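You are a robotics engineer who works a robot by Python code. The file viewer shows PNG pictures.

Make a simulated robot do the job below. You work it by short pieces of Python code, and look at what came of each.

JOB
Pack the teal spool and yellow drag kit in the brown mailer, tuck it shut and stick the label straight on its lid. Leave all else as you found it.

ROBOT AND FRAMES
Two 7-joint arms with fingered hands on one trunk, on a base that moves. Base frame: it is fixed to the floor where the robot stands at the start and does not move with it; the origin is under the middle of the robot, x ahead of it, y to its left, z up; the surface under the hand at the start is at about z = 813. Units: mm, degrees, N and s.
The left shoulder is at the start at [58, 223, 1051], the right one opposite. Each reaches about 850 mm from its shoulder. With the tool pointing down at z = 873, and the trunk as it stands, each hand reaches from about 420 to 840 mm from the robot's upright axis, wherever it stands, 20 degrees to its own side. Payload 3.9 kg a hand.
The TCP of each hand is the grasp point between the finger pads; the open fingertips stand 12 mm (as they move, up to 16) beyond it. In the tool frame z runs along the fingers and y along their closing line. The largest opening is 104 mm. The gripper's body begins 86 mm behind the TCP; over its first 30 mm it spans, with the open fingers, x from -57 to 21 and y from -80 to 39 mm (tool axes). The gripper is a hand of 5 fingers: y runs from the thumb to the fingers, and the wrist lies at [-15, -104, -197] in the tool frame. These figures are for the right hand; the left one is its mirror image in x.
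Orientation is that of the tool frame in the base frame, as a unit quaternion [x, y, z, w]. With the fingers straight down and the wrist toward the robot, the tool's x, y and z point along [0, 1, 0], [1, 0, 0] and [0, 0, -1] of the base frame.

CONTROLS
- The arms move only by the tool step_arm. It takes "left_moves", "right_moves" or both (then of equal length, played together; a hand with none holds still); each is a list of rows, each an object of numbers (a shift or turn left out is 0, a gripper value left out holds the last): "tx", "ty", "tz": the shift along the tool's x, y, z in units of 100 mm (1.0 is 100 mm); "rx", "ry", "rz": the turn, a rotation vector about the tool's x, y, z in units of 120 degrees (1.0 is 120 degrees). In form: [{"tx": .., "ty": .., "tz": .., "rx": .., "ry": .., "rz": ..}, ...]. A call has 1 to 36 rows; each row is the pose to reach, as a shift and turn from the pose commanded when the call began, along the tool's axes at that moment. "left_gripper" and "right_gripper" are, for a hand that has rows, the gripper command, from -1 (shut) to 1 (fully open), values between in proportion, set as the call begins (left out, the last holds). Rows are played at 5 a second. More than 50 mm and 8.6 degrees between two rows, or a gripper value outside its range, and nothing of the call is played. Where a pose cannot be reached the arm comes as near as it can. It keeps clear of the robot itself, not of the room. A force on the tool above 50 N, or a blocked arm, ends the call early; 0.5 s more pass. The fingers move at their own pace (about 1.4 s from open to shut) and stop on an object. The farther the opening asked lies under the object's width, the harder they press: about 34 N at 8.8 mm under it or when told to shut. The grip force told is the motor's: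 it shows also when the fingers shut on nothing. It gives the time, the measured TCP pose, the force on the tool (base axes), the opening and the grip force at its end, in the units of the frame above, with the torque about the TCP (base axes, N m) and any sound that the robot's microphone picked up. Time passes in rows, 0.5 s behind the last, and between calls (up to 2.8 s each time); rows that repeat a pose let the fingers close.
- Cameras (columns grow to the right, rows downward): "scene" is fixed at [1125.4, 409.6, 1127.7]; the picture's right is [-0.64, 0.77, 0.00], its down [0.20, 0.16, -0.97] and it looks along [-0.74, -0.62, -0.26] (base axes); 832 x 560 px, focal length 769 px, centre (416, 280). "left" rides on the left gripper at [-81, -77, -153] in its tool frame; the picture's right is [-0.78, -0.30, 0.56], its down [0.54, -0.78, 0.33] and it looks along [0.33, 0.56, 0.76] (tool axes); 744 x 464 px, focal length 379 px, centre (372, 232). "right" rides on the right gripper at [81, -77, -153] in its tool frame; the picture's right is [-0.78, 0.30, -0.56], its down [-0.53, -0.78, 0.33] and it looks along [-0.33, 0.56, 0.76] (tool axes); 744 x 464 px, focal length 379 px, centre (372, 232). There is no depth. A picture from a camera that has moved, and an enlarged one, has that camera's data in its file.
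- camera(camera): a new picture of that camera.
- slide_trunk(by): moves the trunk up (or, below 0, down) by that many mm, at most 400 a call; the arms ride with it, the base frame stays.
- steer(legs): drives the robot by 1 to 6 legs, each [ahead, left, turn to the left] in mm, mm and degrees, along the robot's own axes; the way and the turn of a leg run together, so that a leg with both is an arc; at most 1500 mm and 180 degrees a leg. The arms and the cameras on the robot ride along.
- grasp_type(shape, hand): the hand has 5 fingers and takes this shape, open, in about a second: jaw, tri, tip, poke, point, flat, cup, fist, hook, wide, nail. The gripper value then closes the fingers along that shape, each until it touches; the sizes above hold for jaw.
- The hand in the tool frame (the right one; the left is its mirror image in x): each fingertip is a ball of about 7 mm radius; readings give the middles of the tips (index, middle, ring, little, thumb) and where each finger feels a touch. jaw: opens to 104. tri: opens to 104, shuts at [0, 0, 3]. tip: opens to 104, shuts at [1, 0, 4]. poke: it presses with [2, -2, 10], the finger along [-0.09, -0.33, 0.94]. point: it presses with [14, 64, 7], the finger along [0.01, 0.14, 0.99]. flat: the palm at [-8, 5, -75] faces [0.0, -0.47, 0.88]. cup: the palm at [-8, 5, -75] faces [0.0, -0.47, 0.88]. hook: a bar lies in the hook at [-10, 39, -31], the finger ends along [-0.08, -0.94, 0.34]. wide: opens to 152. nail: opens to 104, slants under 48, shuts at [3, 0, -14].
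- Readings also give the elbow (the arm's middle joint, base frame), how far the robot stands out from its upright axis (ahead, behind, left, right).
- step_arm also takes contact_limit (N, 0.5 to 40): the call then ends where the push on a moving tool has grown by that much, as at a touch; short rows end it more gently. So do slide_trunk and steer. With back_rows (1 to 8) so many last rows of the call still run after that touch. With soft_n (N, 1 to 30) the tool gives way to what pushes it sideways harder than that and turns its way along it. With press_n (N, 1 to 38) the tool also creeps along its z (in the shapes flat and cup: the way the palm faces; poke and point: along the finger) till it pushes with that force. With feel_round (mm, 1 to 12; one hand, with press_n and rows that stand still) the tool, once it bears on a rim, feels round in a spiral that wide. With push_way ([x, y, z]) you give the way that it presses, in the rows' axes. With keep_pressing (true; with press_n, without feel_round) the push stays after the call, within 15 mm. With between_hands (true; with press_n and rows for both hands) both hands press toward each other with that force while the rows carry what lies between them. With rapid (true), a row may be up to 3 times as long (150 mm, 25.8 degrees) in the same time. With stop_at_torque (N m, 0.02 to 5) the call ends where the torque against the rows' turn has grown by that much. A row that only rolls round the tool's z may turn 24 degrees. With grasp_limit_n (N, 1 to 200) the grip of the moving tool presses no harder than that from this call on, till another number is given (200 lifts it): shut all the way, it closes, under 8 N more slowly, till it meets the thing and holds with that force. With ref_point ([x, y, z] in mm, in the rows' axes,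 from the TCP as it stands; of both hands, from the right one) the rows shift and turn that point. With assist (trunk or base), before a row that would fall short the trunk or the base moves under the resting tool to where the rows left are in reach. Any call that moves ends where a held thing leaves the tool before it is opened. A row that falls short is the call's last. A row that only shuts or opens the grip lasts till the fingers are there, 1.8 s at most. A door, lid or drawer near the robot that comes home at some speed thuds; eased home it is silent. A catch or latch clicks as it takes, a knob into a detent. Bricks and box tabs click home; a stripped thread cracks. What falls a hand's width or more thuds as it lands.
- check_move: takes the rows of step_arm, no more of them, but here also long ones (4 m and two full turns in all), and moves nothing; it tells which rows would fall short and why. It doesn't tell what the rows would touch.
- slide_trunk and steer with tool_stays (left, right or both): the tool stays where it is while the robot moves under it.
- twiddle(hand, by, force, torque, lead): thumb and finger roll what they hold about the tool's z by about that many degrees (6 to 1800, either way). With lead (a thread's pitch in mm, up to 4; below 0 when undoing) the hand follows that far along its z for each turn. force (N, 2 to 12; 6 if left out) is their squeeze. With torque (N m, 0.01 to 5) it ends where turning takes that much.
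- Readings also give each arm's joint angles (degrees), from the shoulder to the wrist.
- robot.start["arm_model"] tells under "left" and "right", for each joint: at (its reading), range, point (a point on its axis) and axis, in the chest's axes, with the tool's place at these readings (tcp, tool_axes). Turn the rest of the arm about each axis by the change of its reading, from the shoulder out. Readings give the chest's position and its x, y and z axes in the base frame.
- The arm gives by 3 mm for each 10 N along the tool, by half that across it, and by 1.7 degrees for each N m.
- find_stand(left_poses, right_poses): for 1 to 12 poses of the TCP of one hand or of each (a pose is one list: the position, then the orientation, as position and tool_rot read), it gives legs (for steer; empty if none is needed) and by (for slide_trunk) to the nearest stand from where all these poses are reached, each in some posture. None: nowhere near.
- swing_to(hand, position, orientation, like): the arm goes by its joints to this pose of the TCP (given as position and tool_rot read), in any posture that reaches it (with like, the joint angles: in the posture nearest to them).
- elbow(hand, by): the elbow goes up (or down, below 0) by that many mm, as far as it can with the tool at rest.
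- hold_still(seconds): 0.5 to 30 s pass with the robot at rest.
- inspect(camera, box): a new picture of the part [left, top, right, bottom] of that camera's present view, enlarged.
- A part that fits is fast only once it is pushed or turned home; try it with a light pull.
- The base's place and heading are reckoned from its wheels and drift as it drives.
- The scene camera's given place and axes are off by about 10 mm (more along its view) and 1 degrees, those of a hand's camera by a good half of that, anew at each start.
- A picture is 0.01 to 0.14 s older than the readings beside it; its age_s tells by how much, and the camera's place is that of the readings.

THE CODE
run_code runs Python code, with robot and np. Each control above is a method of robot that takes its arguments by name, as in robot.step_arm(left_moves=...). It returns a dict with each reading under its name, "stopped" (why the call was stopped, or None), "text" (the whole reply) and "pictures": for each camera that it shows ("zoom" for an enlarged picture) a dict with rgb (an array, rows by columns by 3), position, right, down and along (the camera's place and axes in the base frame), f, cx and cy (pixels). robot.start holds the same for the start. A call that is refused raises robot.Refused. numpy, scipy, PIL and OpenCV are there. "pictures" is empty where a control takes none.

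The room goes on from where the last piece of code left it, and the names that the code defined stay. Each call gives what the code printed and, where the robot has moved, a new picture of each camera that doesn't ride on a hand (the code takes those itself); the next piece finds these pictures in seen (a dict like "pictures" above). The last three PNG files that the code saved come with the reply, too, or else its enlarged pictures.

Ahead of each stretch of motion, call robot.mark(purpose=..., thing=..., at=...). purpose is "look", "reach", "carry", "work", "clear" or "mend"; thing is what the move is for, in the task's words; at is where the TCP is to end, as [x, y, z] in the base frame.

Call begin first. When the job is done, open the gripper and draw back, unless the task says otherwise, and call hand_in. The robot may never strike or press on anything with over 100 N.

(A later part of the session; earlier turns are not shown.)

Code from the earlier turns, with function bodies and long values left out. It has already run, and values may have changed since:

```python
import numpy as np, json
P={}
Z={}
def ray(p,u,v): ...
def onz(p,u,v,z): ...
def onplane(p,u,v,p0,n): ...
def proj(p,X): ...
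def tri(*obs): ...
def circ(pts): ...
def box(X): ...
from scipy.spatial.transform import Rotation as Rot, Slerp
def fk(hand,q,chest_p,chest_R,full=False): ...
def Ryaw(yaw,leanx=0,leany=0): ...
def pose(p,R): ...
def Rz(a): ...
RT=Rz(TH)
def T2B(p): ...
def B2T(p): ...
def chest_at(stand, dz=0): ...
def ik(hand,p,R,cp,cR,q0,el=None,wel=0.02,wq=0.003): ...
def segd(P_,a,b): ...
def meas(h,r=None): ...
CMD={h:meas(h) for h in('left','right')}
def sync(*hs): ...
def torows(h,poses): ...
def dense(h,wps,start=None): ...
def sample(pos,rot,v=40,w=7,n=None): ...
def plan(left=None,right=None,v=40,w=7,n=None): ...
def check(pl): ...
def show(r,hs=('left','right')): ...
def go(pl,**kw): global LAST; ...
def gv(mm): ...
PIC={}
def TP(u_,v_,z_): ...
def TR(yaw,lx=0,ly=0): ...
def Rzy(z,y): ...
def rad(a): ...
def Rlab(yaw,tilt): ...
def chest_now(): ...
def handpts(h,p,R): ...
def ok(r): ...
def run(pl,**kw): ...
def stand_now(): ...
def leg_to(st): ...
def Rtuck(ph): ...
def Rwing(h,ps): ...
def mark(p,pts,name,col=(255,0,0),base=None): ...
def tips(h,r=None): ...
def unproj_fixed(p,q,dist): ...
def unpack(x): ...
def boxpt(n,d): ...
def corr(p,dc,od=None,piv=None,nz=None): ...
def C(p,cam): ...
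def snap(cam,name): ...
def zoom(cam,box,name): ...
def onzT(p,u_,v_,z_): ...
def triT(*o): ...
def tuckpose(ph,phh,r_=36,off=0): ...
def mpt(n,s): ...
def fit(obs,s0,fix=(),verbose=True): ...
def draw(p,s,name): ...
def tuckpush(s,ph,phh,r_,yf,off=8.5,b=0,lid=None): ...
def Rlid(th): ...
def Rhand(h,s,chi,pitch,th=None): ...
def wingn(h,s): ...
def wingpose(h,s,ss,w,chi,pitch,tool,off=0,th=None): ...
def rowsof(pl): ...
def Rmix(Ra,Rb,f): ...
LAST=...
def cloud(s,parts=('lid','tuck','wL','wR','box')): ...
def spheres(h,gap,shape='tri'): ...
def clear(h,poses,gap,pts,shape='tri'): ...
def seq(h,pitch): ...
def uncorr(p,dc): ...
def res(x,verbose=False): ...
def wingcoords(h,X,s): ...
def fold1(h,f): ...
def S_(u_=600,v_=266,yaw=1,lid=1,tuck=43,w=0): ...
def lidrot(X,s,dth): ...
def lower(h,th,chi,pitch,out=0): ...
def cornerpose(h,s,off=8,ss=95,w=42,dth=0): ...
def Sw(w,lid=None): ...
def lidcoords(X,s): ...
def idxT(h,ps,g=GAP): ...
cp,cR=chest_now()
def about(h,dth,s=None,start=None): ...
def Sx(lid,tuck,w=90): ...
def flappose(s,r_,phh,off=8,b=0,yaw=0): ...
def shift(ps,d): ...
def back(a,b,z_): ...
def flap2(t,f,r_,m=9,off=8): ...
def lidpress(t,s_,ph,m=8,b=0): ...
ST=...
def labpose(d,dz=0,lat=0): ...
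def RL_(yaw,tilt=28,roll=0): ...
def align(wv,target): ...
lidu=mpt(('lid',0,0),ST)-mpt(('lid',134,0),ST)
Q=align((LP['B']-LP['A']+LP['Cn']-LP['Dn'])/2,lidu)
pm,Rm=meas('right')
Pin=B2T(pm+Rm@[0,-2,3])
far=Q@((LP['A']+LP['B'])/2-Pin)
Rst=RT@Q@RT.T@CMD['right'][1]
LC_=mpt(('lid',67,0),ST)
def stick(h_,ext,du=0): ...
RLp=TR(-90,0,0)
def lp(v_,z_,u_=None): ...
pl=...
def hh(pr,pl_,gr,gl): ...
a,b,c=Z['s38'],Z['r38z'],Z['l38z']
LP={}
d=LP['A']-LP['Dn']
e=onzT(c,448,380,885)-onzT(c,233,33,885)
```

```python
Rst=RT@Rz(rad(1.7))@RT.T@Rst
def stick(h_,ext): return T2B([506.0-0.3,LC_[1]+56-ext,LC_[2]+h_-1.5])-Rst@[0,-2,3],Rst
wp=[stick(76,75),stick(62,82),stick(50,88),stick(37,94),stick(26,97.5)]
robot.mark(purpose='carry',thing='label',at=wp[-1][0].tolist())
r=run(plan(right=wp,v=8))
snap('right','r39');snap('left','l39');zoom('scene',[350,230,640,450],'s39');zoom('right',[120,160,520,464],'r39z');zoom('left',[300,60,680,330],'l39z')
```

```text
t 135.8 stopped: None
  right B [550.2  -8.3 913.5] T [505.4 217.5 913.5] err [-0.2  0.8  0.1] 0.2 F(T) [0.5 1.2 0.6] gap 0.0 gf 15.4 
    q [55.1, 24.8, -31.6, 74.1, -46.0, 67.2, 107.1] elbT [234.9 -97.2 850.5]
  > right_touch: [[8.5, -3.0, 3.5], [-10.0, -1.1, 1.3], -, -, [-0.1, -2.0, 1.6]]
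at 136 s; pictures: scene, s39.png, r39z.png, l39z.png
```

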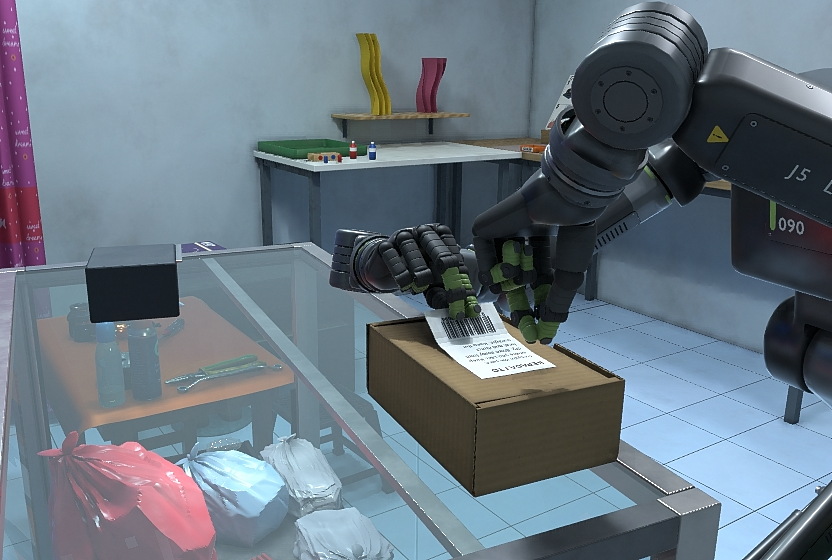

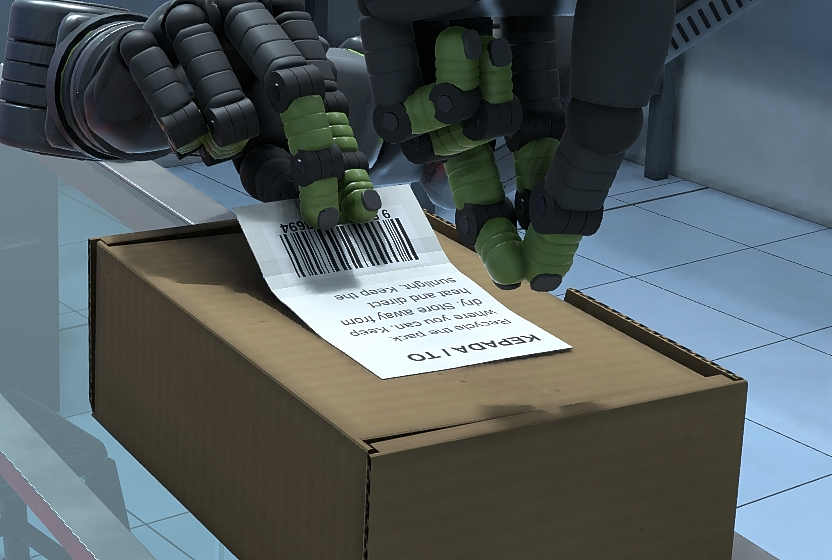

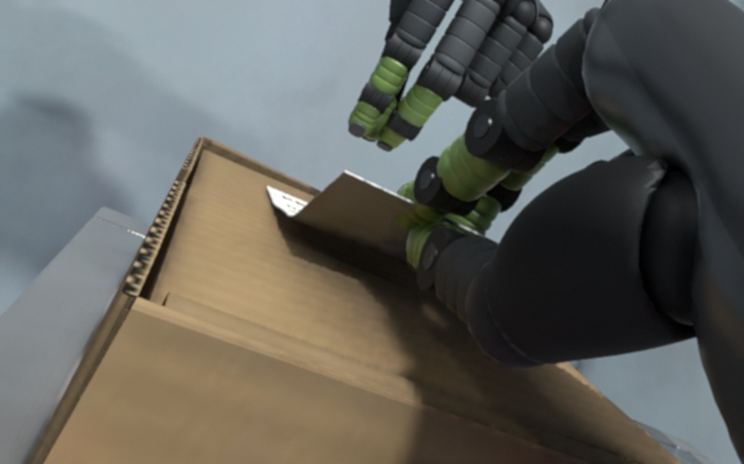

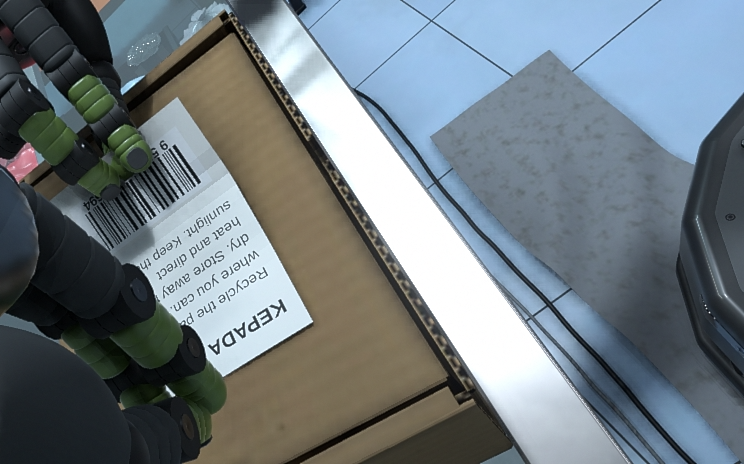

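```python
a,b,c=Z['s39'],Z['r39z'],Z['l39z']
A_,e=triT((a,571,348),(b,266,186),(c,313,323));D_,e2=triT((a,409,184),(b,345,171),(c,178,97));B_=onzT(a,383,378,A_[2]+1.9)
y1=np.degrees(np.arctan2(*(B_-A_)[1::-1]));y2=np.degrees(np.arctan2(*(A_-D_)[1::-1]))-90;print(A_,e,D_,e2,B_,y1,y2)
if abs(y2+0.3)<2.5:
    robot.mark(purpose='work',thing='label',at=lp(297,897)[0].tolist())
    r=run(plan(left=[lp(312,922),lp(297,906)],v=16))
    r=run(plan(left=[lp(297,892)],v=3),contact_limit=4)
    snap('left','l40');zoom('scene',[350,230,640,450],'s40')
```

```text
[467.3 318.9 886.1] [1.6, 0.5, 1.3] [468.4 212.  914.3] [1.0, 0.5, 1.3] [542.4 317.8 888. ] -0.8352627520400957 0.5574368580955706
t 137.5 stopped: None
  left B [581.6  63.4 904.5] T [504.8 295.8 904.5] err [-1.6 -0.6 -1.5] 0.2 F(T) [-0.5  0.1  0.5] gap 0.2 gf 15.4 
    q [90.1, 25.8, -63.8, 78.2, 100.3, -80.7, -39.4] elbT [ 311.9  602.2 1008.3]
  > right_touch: [[8.0, -1.9, 3.1], [-9.6, -1.5, 3.1], -, -, [-0.1, -2.0, 2.3]]
t 139.1 stopped: stopped in row 6 (left hand): the force on the tool changed by as much as was asked; the commanded pose now lies on the row's line, as far along as the tool got
  left B [583.1  64.  897.9] T [505.9 297.  897.9] err [0. 0. 0.] 0.0 F(T) [-0.4 -0.5 -0.6] gap 0.2 gf 15.5 
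    q [89.5, 25.8, -63.8, 78.2, 99.9, -80.4, -39.8] elbT [ 313.1  604.7 1006.4]
  > right_touch: [[9.0, -1.7, 2.1], [-8.6, -1.2, 3.0], -, -, [0.0, -1.6, 2.4]]
at 139 s; pictures: scene, l40.png, s40.png
```

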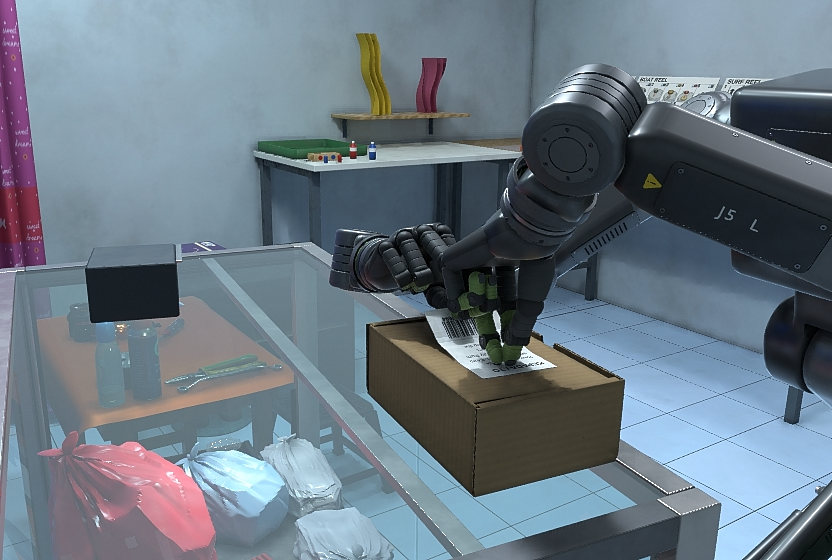

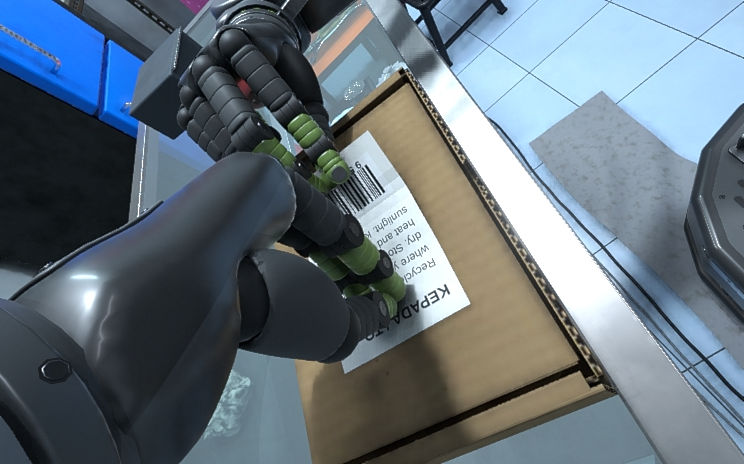

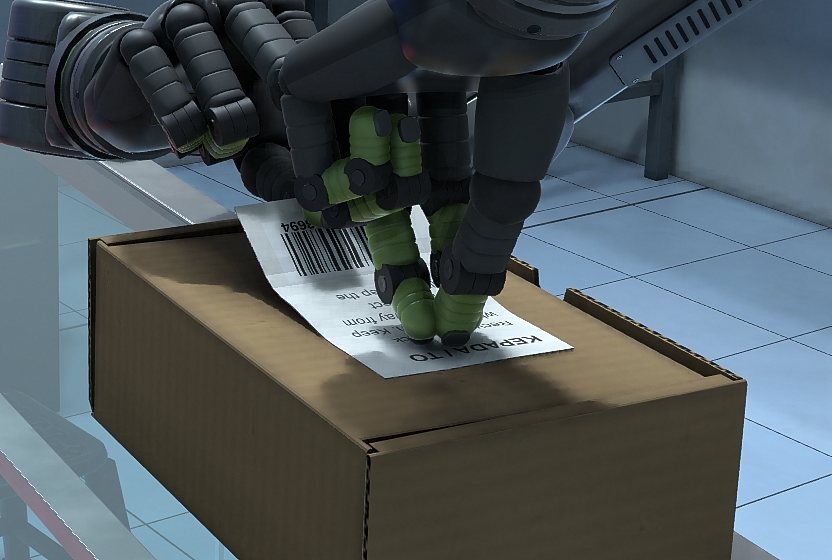

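```python
CMD['left']=(CMD['left'][0],RLp)
r=go({'left':[CMD['left']]*4},press_n=5,keep_pressing=True);sync('left');CMD['left']=(CMD['left'][0],RLp)
pR,RR=CMD['right']
robot.mark(purpose='clear',thing='label',at=(pR+T2B([0,-110,30])).tolist())
r=go({'right':[(pR+T2B([0,0,2]),RR),(pR+T2B([0,-1,3]),RR)]},right_gripper=gv(14))
r=run(plan(right=[(pR+T2B([0,-28,2]),RR),(pR+T2B([0,-65,8]),RR),(pR+T2B([0,-120,35]),RR)],v=16));print(B2T(r['left_force']))
snap('left','l41');zoom('scene',[350,230,640,450],'s41');zoom('right',[120,160,520,464],'r41z')
```

```text
t 140.1 stopped: None
  left B [582.8  62.6 899.6] T [506.2 295.6 899.6] err [-0.3 -1.4  1.7] 0.4 F(T) [ 0.  -0.5  5. ] gap 0.2 gf 16.0 
    q [89.2, 25.8, -63.7, 78.2, 99.8, -80.2, -39.9] elbT [ 313.1  604.7 1006.4]
  > left_mean force: [-0.41, -0.26, 3.82]
  > right_mean force: [-0.04, 0.05, 0.3]
  > right_touch: [[7.6, -3.0, 3.3], [-9.3, -1.3, 2.6], -, -, [0.0, -1.4, 2.4]]
t 141.0 stopped: None
  right B [550.  -10.  916.4] T [506.  215.9 916.4] err [-0. -0. -0.] 0.2 F(T) [ 0.2  1.5 -0.9] gap 5.4 gf 0.0 
    q [55.5, 24.9, -31.6, 74.0, -45.9, 67.2, 107.4] elbT [238.5 -98.4 850.1]
  > right_touch: [-, -, -, -, [-0.5, -7.0, 1.9]]
t 144.4 stopped: None
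  right B [ 501.3 -119.2  949. ] T [506.2  96.3 949. ] err [-0.  -0.6  0.6] 0.2 F(T) [ 0.2 -0.8 -0.6] gap 13.3 gf 0.1 
    q [58.0, 35.4, -26.8, 69.0, -38.5, 79.4, 108.7] elbT [ 224.9 -154.1  881.7]
[ 1.1 -1.6  5.1]
at 144 s; pictures: scene, l41.png, s41.png, r41z.png
```

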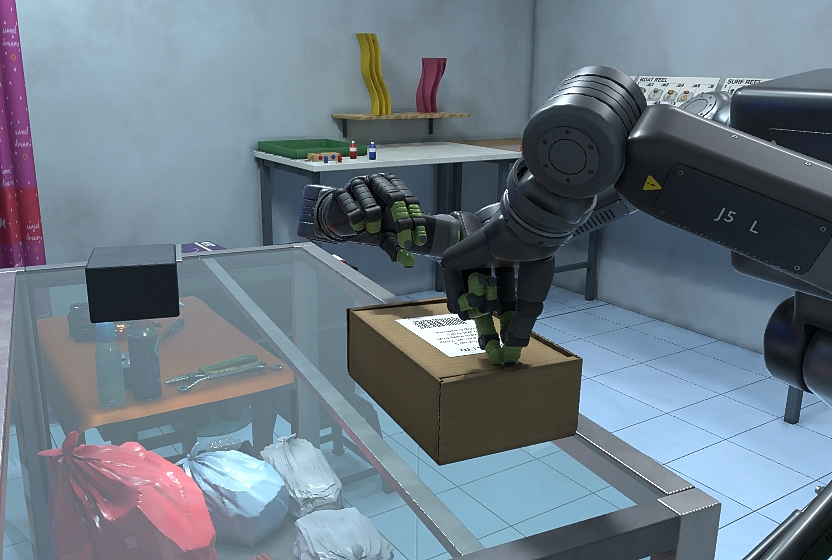

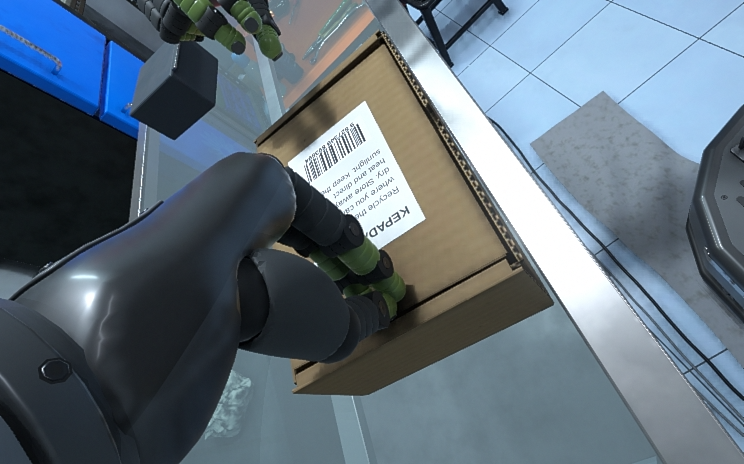

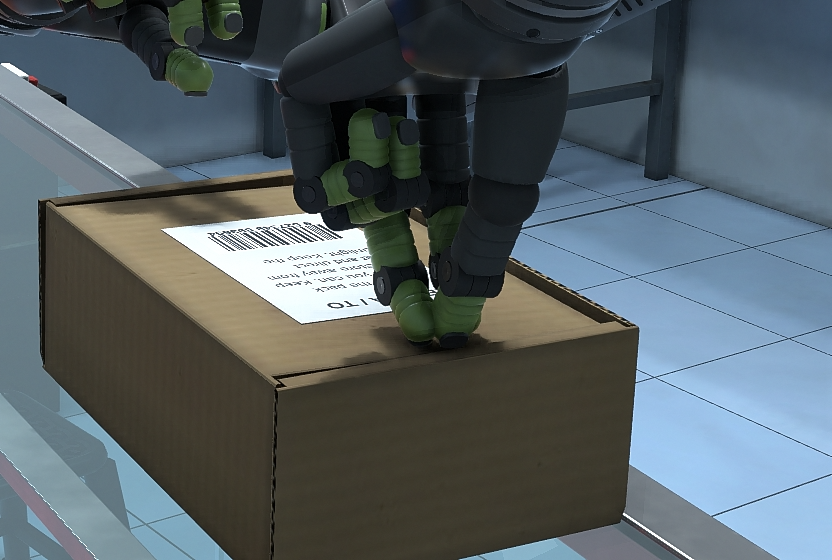

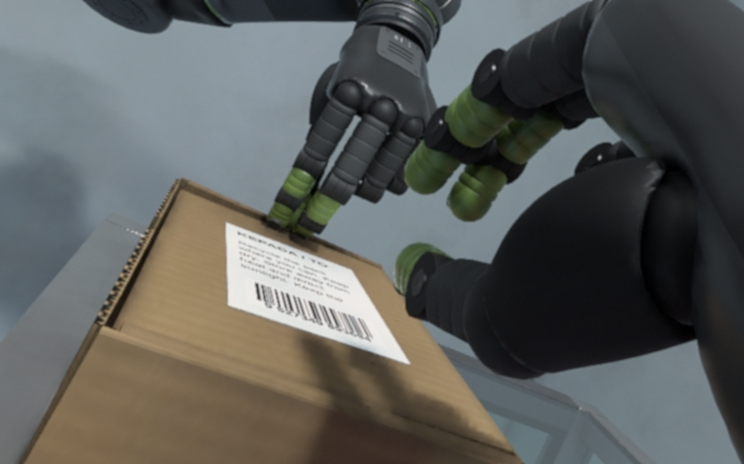

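```python
s41,l41,r41=Z['s41'],PIC['l41'],Z['r41z']
ST=fit([(s41,dict(FLb=(624,515),FLt=(638,326),BLt=(277,389),BRb=(42,363),BRt=(38,201))),(l41,dict(FRt=(381,30),BRt=(255,142),BLt=(293,393),FLb=(553,306),FLt=(525,266))),(r41,dict(FLt=(180,179),FRt=(97,322)))],[575,215,0,91.5,90,90,90],fix=(3,4,5,6))
LP={}
for n,o in dict(A=[(l41,426,218),(r41,225,223)],B=[(s41,302,323),(r41,351,268)],Cn=[(s41,162,229),(r41,410,364),(l41,288,162)],Dn=[(l41,365,100),(r41,228,305)]).items():
    X,e=triT(*o);LP[n]=X;print(n,X,e,'lid coords',lidcoords(X,ST))
for i,j in(('Dn','A'),('Cn','B')): d=LP[j]-LP[i];print(np.degrees(np.arctan2(d[1],d[0]))-90-ST[2])
print(LAST['left_fingertips'],LAST['left_position'])
```

```text
state [575.2 204.3  -0.9  91.5  90.   90.   90. ] rms 1.4 max 3.0
A [467.5 263.1 884.5] [0.7, 0.7] lid coords [107.2  57.1  -0.2]
B [543.7 265.1 888.7] [0.1, 0.1] lid coords [30.9 60.3  2. ]
Cn [544.8 149.5 887.9] [0.3, 0.7, 0.6] lid coords [ 28.  -55.3   1.1]
Dn [469.4 148.9 885. ] [0.8, 0.8] lid coords [103.4 -57.1   0.2]
1.8760308509927035
1.459436296441607
[[-8.2, 2.2, 4.4], [8.9, 2.3, 3.5], [24.8, -4.1, -65.7], [36.7, -5.2, -70.1], [-0.6, -3.2, 2.0]] [583.6, 63.1, 898.8]
at 144 s; pictures: none, as the robot has not moved
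```

```python
Rpush=RL_(90,50)
def pu(v_,z_=853): return TP(506,v_,z_),Rpush
v0=ST[1]-108-21
LAST=robot.hold_still(seconds=0.5) if False else LAST
sync('left');CMD['left']=(CMD['left'][0],RLp)
pl=plan(right=[(TP(506,62,915),Rmix(CMD['right'][1],Rpush,.6)),pu(v0-14,868),pu(v0-4)],left=[lp(290,912),lp(255,914),lp(246,902)],v=18,w=5)
print(clear('right',pl['right'],13,cloud(ST)),hh(pu(v0+85),lp(246,898),13,0))
print(robot.check_move(**rowsof({'right':pl['right']+[pu(v0+85)],'left':pl['left']+[lp(246,897)]}))['text'].split('\nleft fingertips')[0])
q=np.array(LAST['right_joint angles'],float)
for p,R in [pu(v0-4),pu(v0+85)]:
    q,e,er,pts=ik('right',p,R,cp,cR,q,wq=0.05);print(round(e),q.round().astype(int).tolist(),B2T(pts[3]).round(),B2T(pts[5]).round())
```

```text
[39, 38, 39, 29, 18, 16, 9, 5] 26
every row is in reach
0 [61, 39, -35, 66, -53, 84, 102] [ 222. -166.  896.] [ 521. -136.  937.]
0 [60, 33, -39, 74, -57, 74, 108] [ 237. -137.  882.] [521. -47. 937.]
at 144 s; pictures: scene
```

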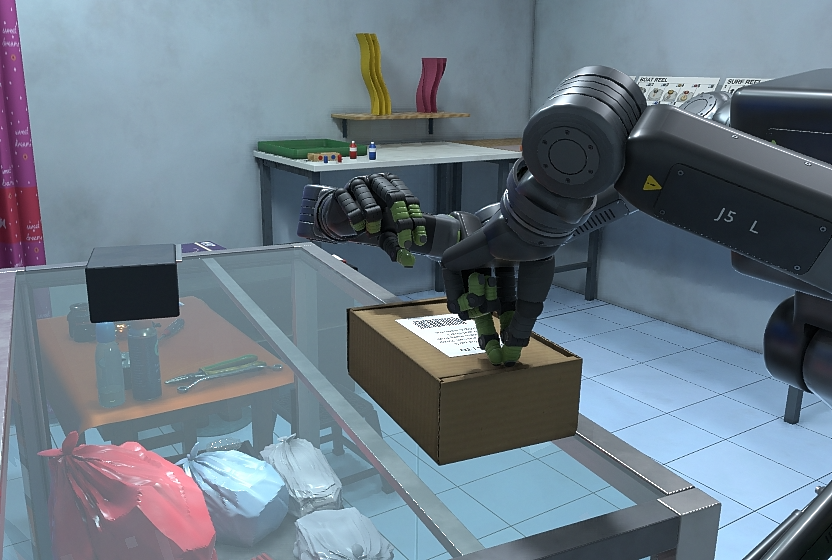

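```python
robot.mark(purpose='reach',thing='label',at=lp(246,897)[0].tolist())
r=run(pl)
robot.mark(purpose='work',thing='label',at=lp(246,897)[0].tolist())
r=go({'left':[lp(246,899)]*5},press_n=6,keep_pressing=True)
r=run(plan(right=[pu(v0+45)],v=9));print(B2T(r['left_force']),B2T(r['left_position']))
snap('left','l42');zoom('scene',[330,230,640,490],'s42')
```

```text
t 147.2 stopped: None
  left B [561.4  18.9 900.1] T [504.5 246.9 900.1] err [-1.   1.5 -1.9] 0.2 F(T) [ 0.8 -0.3  1. ] gap 0.2 gf 16.4 
    q [90.0, 19.3, -64.6, 75.3, 97.2, -78.7, -36.7] elbT [ 325.4  567.2 1005.5]
  right B [ 491.7 -141.7  852.9] T [506.6  71.9 852.9] err [ 0.8  0.3 -0.1] 0.5 F(T) [-0.  -0.7 -0.1] gap 12.7 gf 0.0 
    q [59.6, 38.7, -33.9, 67.0, -53.5, 83.7, 102.2] elbT [ 218.6 -165.3  893.1]
  > right_touch: [-, [-8.5, 34.3, -0.8], -, -, -]
t 148.3 stopped: None
  left B [561.2  18.5 899.8] T [504.5 246.5 899.8] err [-1.2  1.1  0.8] 0.3 F(T) [-2.4  0.1  6.2] gap 0.2 gf 15.7 
    q [89.8, 19.2, -64.5, 75.0, 97.2, -78.7, -36.9] elbT [ 321.2  565.2 1004.8]
  > left_mean force: [-0.33, 0.68, 8.42]
  > right_mean force: [-0.3, -0.5, -0.08]
  > right_touch: [-, [-9.2, 35.2, -2.0], -, -, -]
t 150.1 stopped: None
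  right B [512.  -97.4 851.1] T [507.  120.6 851.1] err [ 1.1 -0.1 -1.9] 0.6 F(T) [ 1.2 -3.  -1.1] gap 13.2 gf 0.0 
    q [59.3, 35.9, -35.9, 71.7, -55.6, 77.6, 105.5] elbT [ 225.5 -150.2  887.3]
  > right_touch: [-, [-8.3, 35.1, -1.1], -, -, -]
[-0.2  2.   6. ] [506.  247.3 898. ]
at 150 s; pictures: scene, l42.png, s42.png
```

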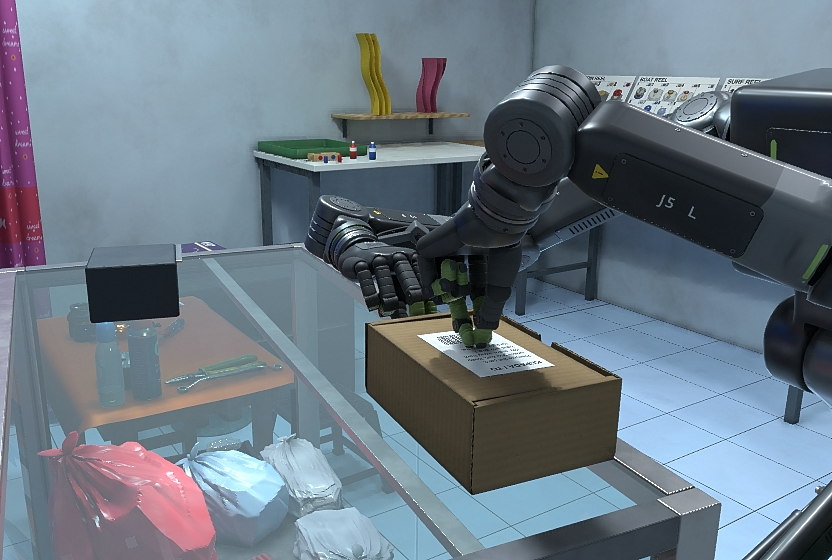

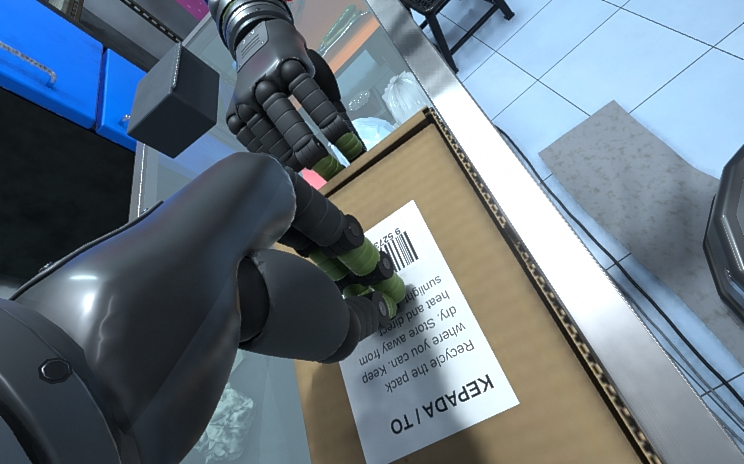

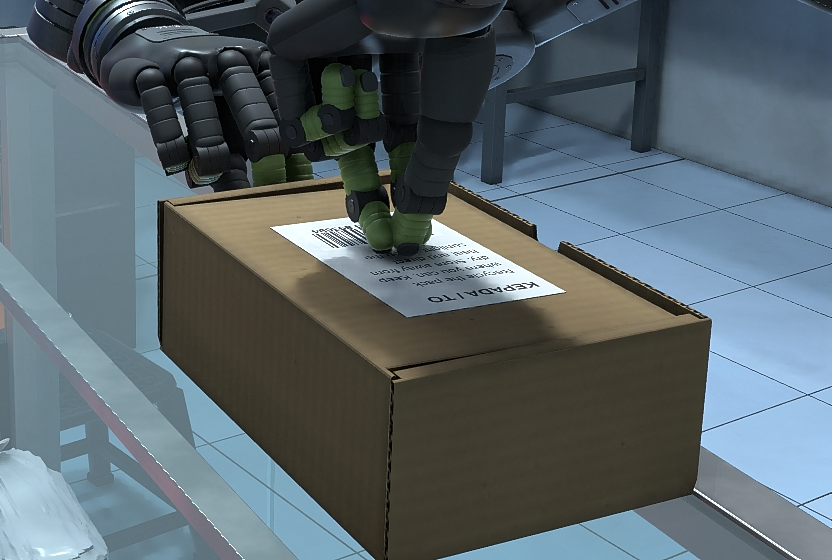

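```python
r=run(plan(right=[pu(v0+82)],v=9));print(B2T(r['left_force']),B2T(r['left_position']))
snap('left','l43')
sync('left');CMD['left']=(CMD['left'][0],RLp)
pl=plan(left=[lp(250,925),(TP(495,330,975),TR(-80,0,0)),(TP(480,420,1000),TR(-70,0,0))],right=[pu(v0+62,862),(TP(495,70,920),RL_(85,50)),(TP(475,20,975),RL_(75,52))],v=28)
print(clear('right',pl['right'],60,cloud(np.array([576,294,0,91.5,90,90,90]))))
robot.mark(purpose='clear',thing='label',at=TP(480,420,1000).tolist())
r=run({h:p[:3] for h,p in pl.items()}) if False else None
print(robot.check_move(**rowsof(pl))['text'].split('\nleft fingertips')[0])
```

```text
t 151.6 stopped: None
  right B [526.9 -65.8 852.7] T [507.7 155.5 852.7] err [ 0.8 -2.3 -0.3] 0.6 F(T) [ 0.5 -4.7  0.4] gap 13.1 gf 0.1 
    q [59.8, 33.2, -37.8, 73.7, -57.4, 73.7, 107.7] elbT [ 233.8 -136.9  882.4]
  > right_touch: [-, [-7.8, 33.4, -1.0], -, -, -]
[0.1 2.1 5.6] [506.  247.3 897.9]
[0, 18, 37, 58, 78, 98, 119, 139, 157, 164]
every row is in reach
at 152 s; pictures: scene, l43.png
```

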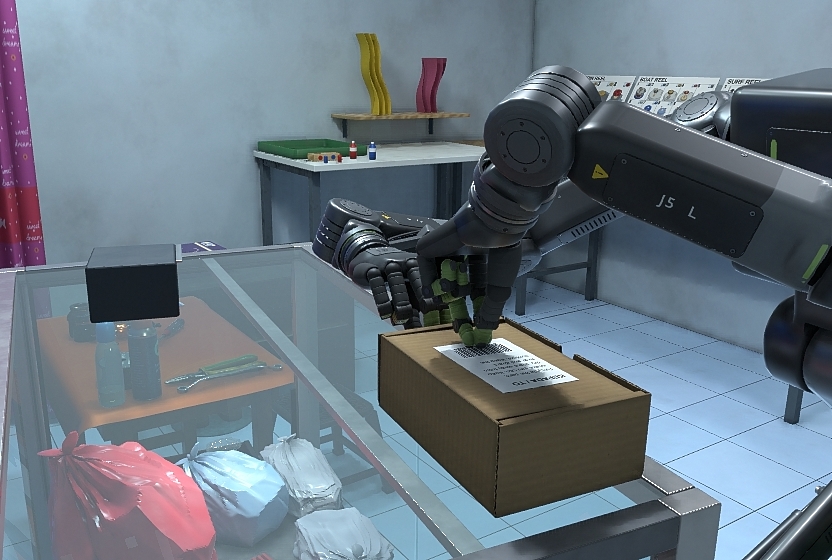

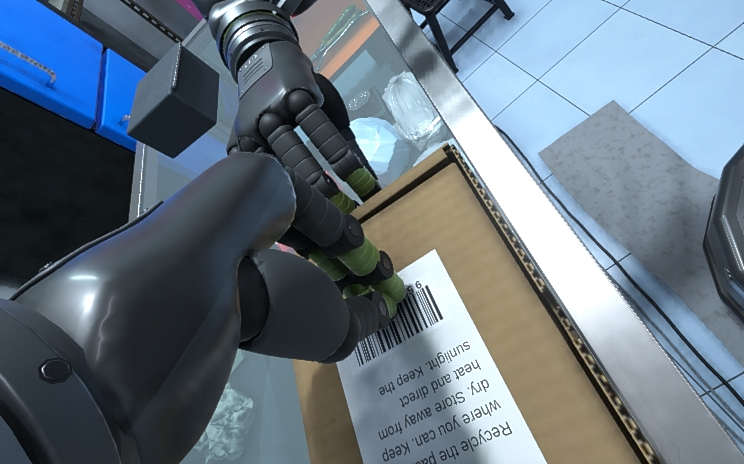

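```python
r=run(pl,left_gripper=1,right_gripper=1);print(r['stands out'])
snap('left','l44');zoom('scene',[350,290,690,530],'s44');zoom('left',[300,20,680,330],'l44z');zoom('right',[0,120,480,464],'r44z')
```

```text
t 154.7 stopped: None
  left B [609.8 185.6 998.4] T [480.5 418.8 998.4] err [-0.  -1.3 -1.6] 0.3 F(T) [ 0.6 -1.1 -0.1] gap 95.9 gf 0.0 
    q [94.9, 44.2, -55.6, 91.0, 101.5, -86.8, -21.4] elbT [ 257.7  694.2 1039.7]
  right B [ 440.9 -175.   973.2] T [473.9  20.7 973.2] err [-0.7  1.1 -1.8] 0.5 F(T) [ 0.6 -0.5  0. ] gap 101.6 gf 0.0 
    q [58.9, 56.4, -26.6, 90.0, -51.6, 70.4, 124.5] elbT [ 164.  -240.8  943.5]
[593.0, 424.0, 519.0, 565.0]
at 159 s; pictures: scene, s44.png, l44z.png, r44z.png
```

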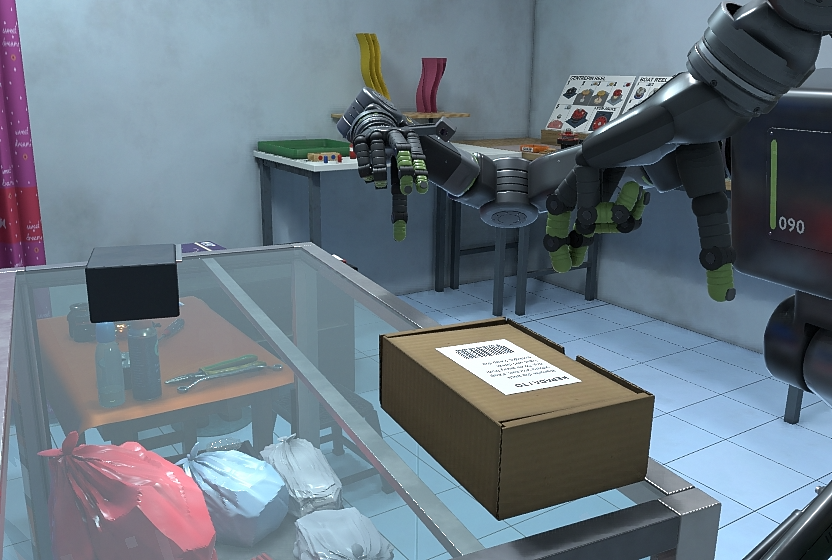

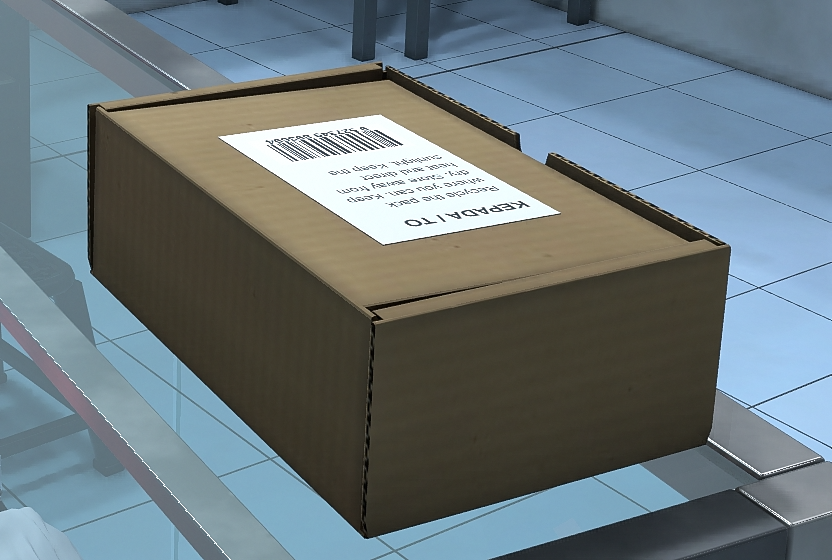

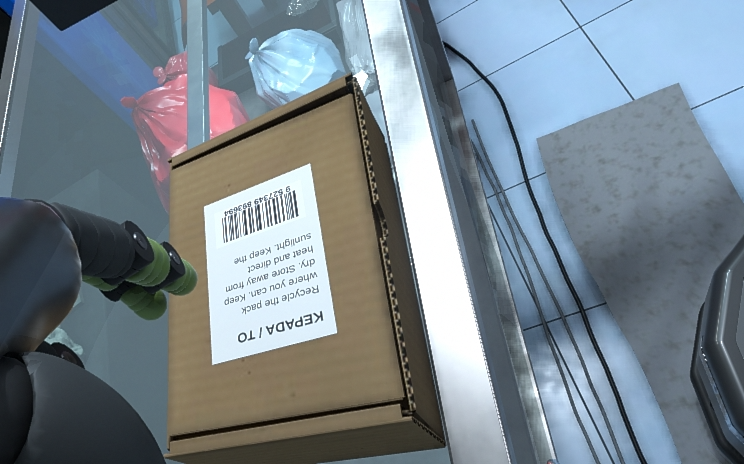

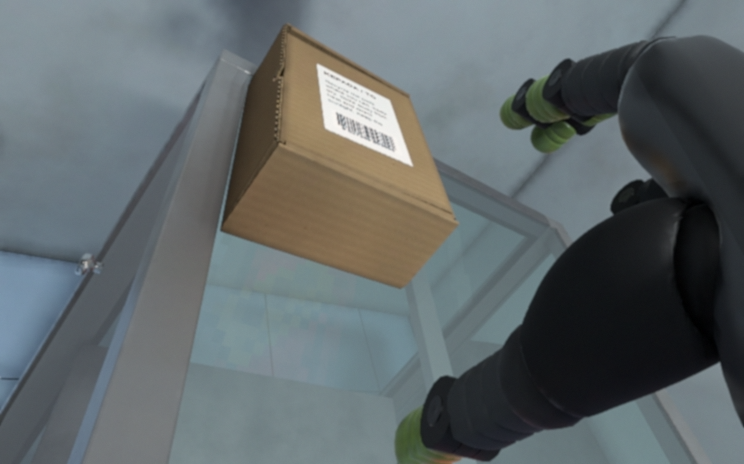

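```python
a,b,c=Z['s44'],Z['l44z'],Z['r44z']
ST=fit([(a,dict(BLb=(365,539),FLb=(708,443),FLt=(731,247),BLt=(374,322),BRb=(91,272),BRt=(87,105),FRt=(381,63),lidR=(390,82))),(b,dict(FRt=(352,74),BRt=(168,161),FLt=(413,416),FLb=(446,447))),(c,dict(FLt=(286,24),BRt=(458,223),BRb=(403,288),FRb=(222,231)))],[573,292,0,91.5,90,90,90],fix=(4,5,6))
LP={}
for n,o in dict(A=[(a,560,212),(b,337,333),(c,317,64)],B=[(a,384,244),(b,213,365),(c,390,100)],Cn=[(a,219,136),(b,204,207),(c,413,166)],Dn=[(a,380,115),(b,310,164),(c,325,128)]).items():
    X,e=triT(*o);LP[n]=X;print(n,e,'lid coords',lidcoords(X,ST))
for i,j in(('Dn','A'),('Cn','B')): d=LP[j]-LP[i];print('label angle',round(np.degrees(np.arctan2(d[1],d[0]))-90-ST[2],1))
print('box centre moved',np.linalg.norm(mpt(('box',-69,0,0),ST)[:2]-[541,291]).round(1))
d0=P['scene']['rgb'][265:322,86:180].astype(float);d1=seen['scene']['rgb'][265:322,86:180].astype(float);print('dispenser picture diff',np.abs(d0-d1).mean().round(1))
```

```text
state [575.8 295.1   0.2  91.7  90.   90.   90. ] rms 1.0 max 2.7
A [0.7, 0.8, 1.1] lid coords [107.3  57.7   1.2]
B [0.5, 0.5, 0.9] lid coords [31.9 60.4  2. ]
Cn [0.3, 0.7, 1.0] lid coords [ 28.5 -53.6   1.9]
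Dn [0.4, 0.7, 1.1] lid coords [104.2 -55.9   1.1]
label angle 1.6
label angle 1.7
box centre moved 34.5
dispenser picture diff 1.9
at 159 s; pictures: none, as the robot has not moved
```

Request:
hand_in()

```text
Handed in.
```

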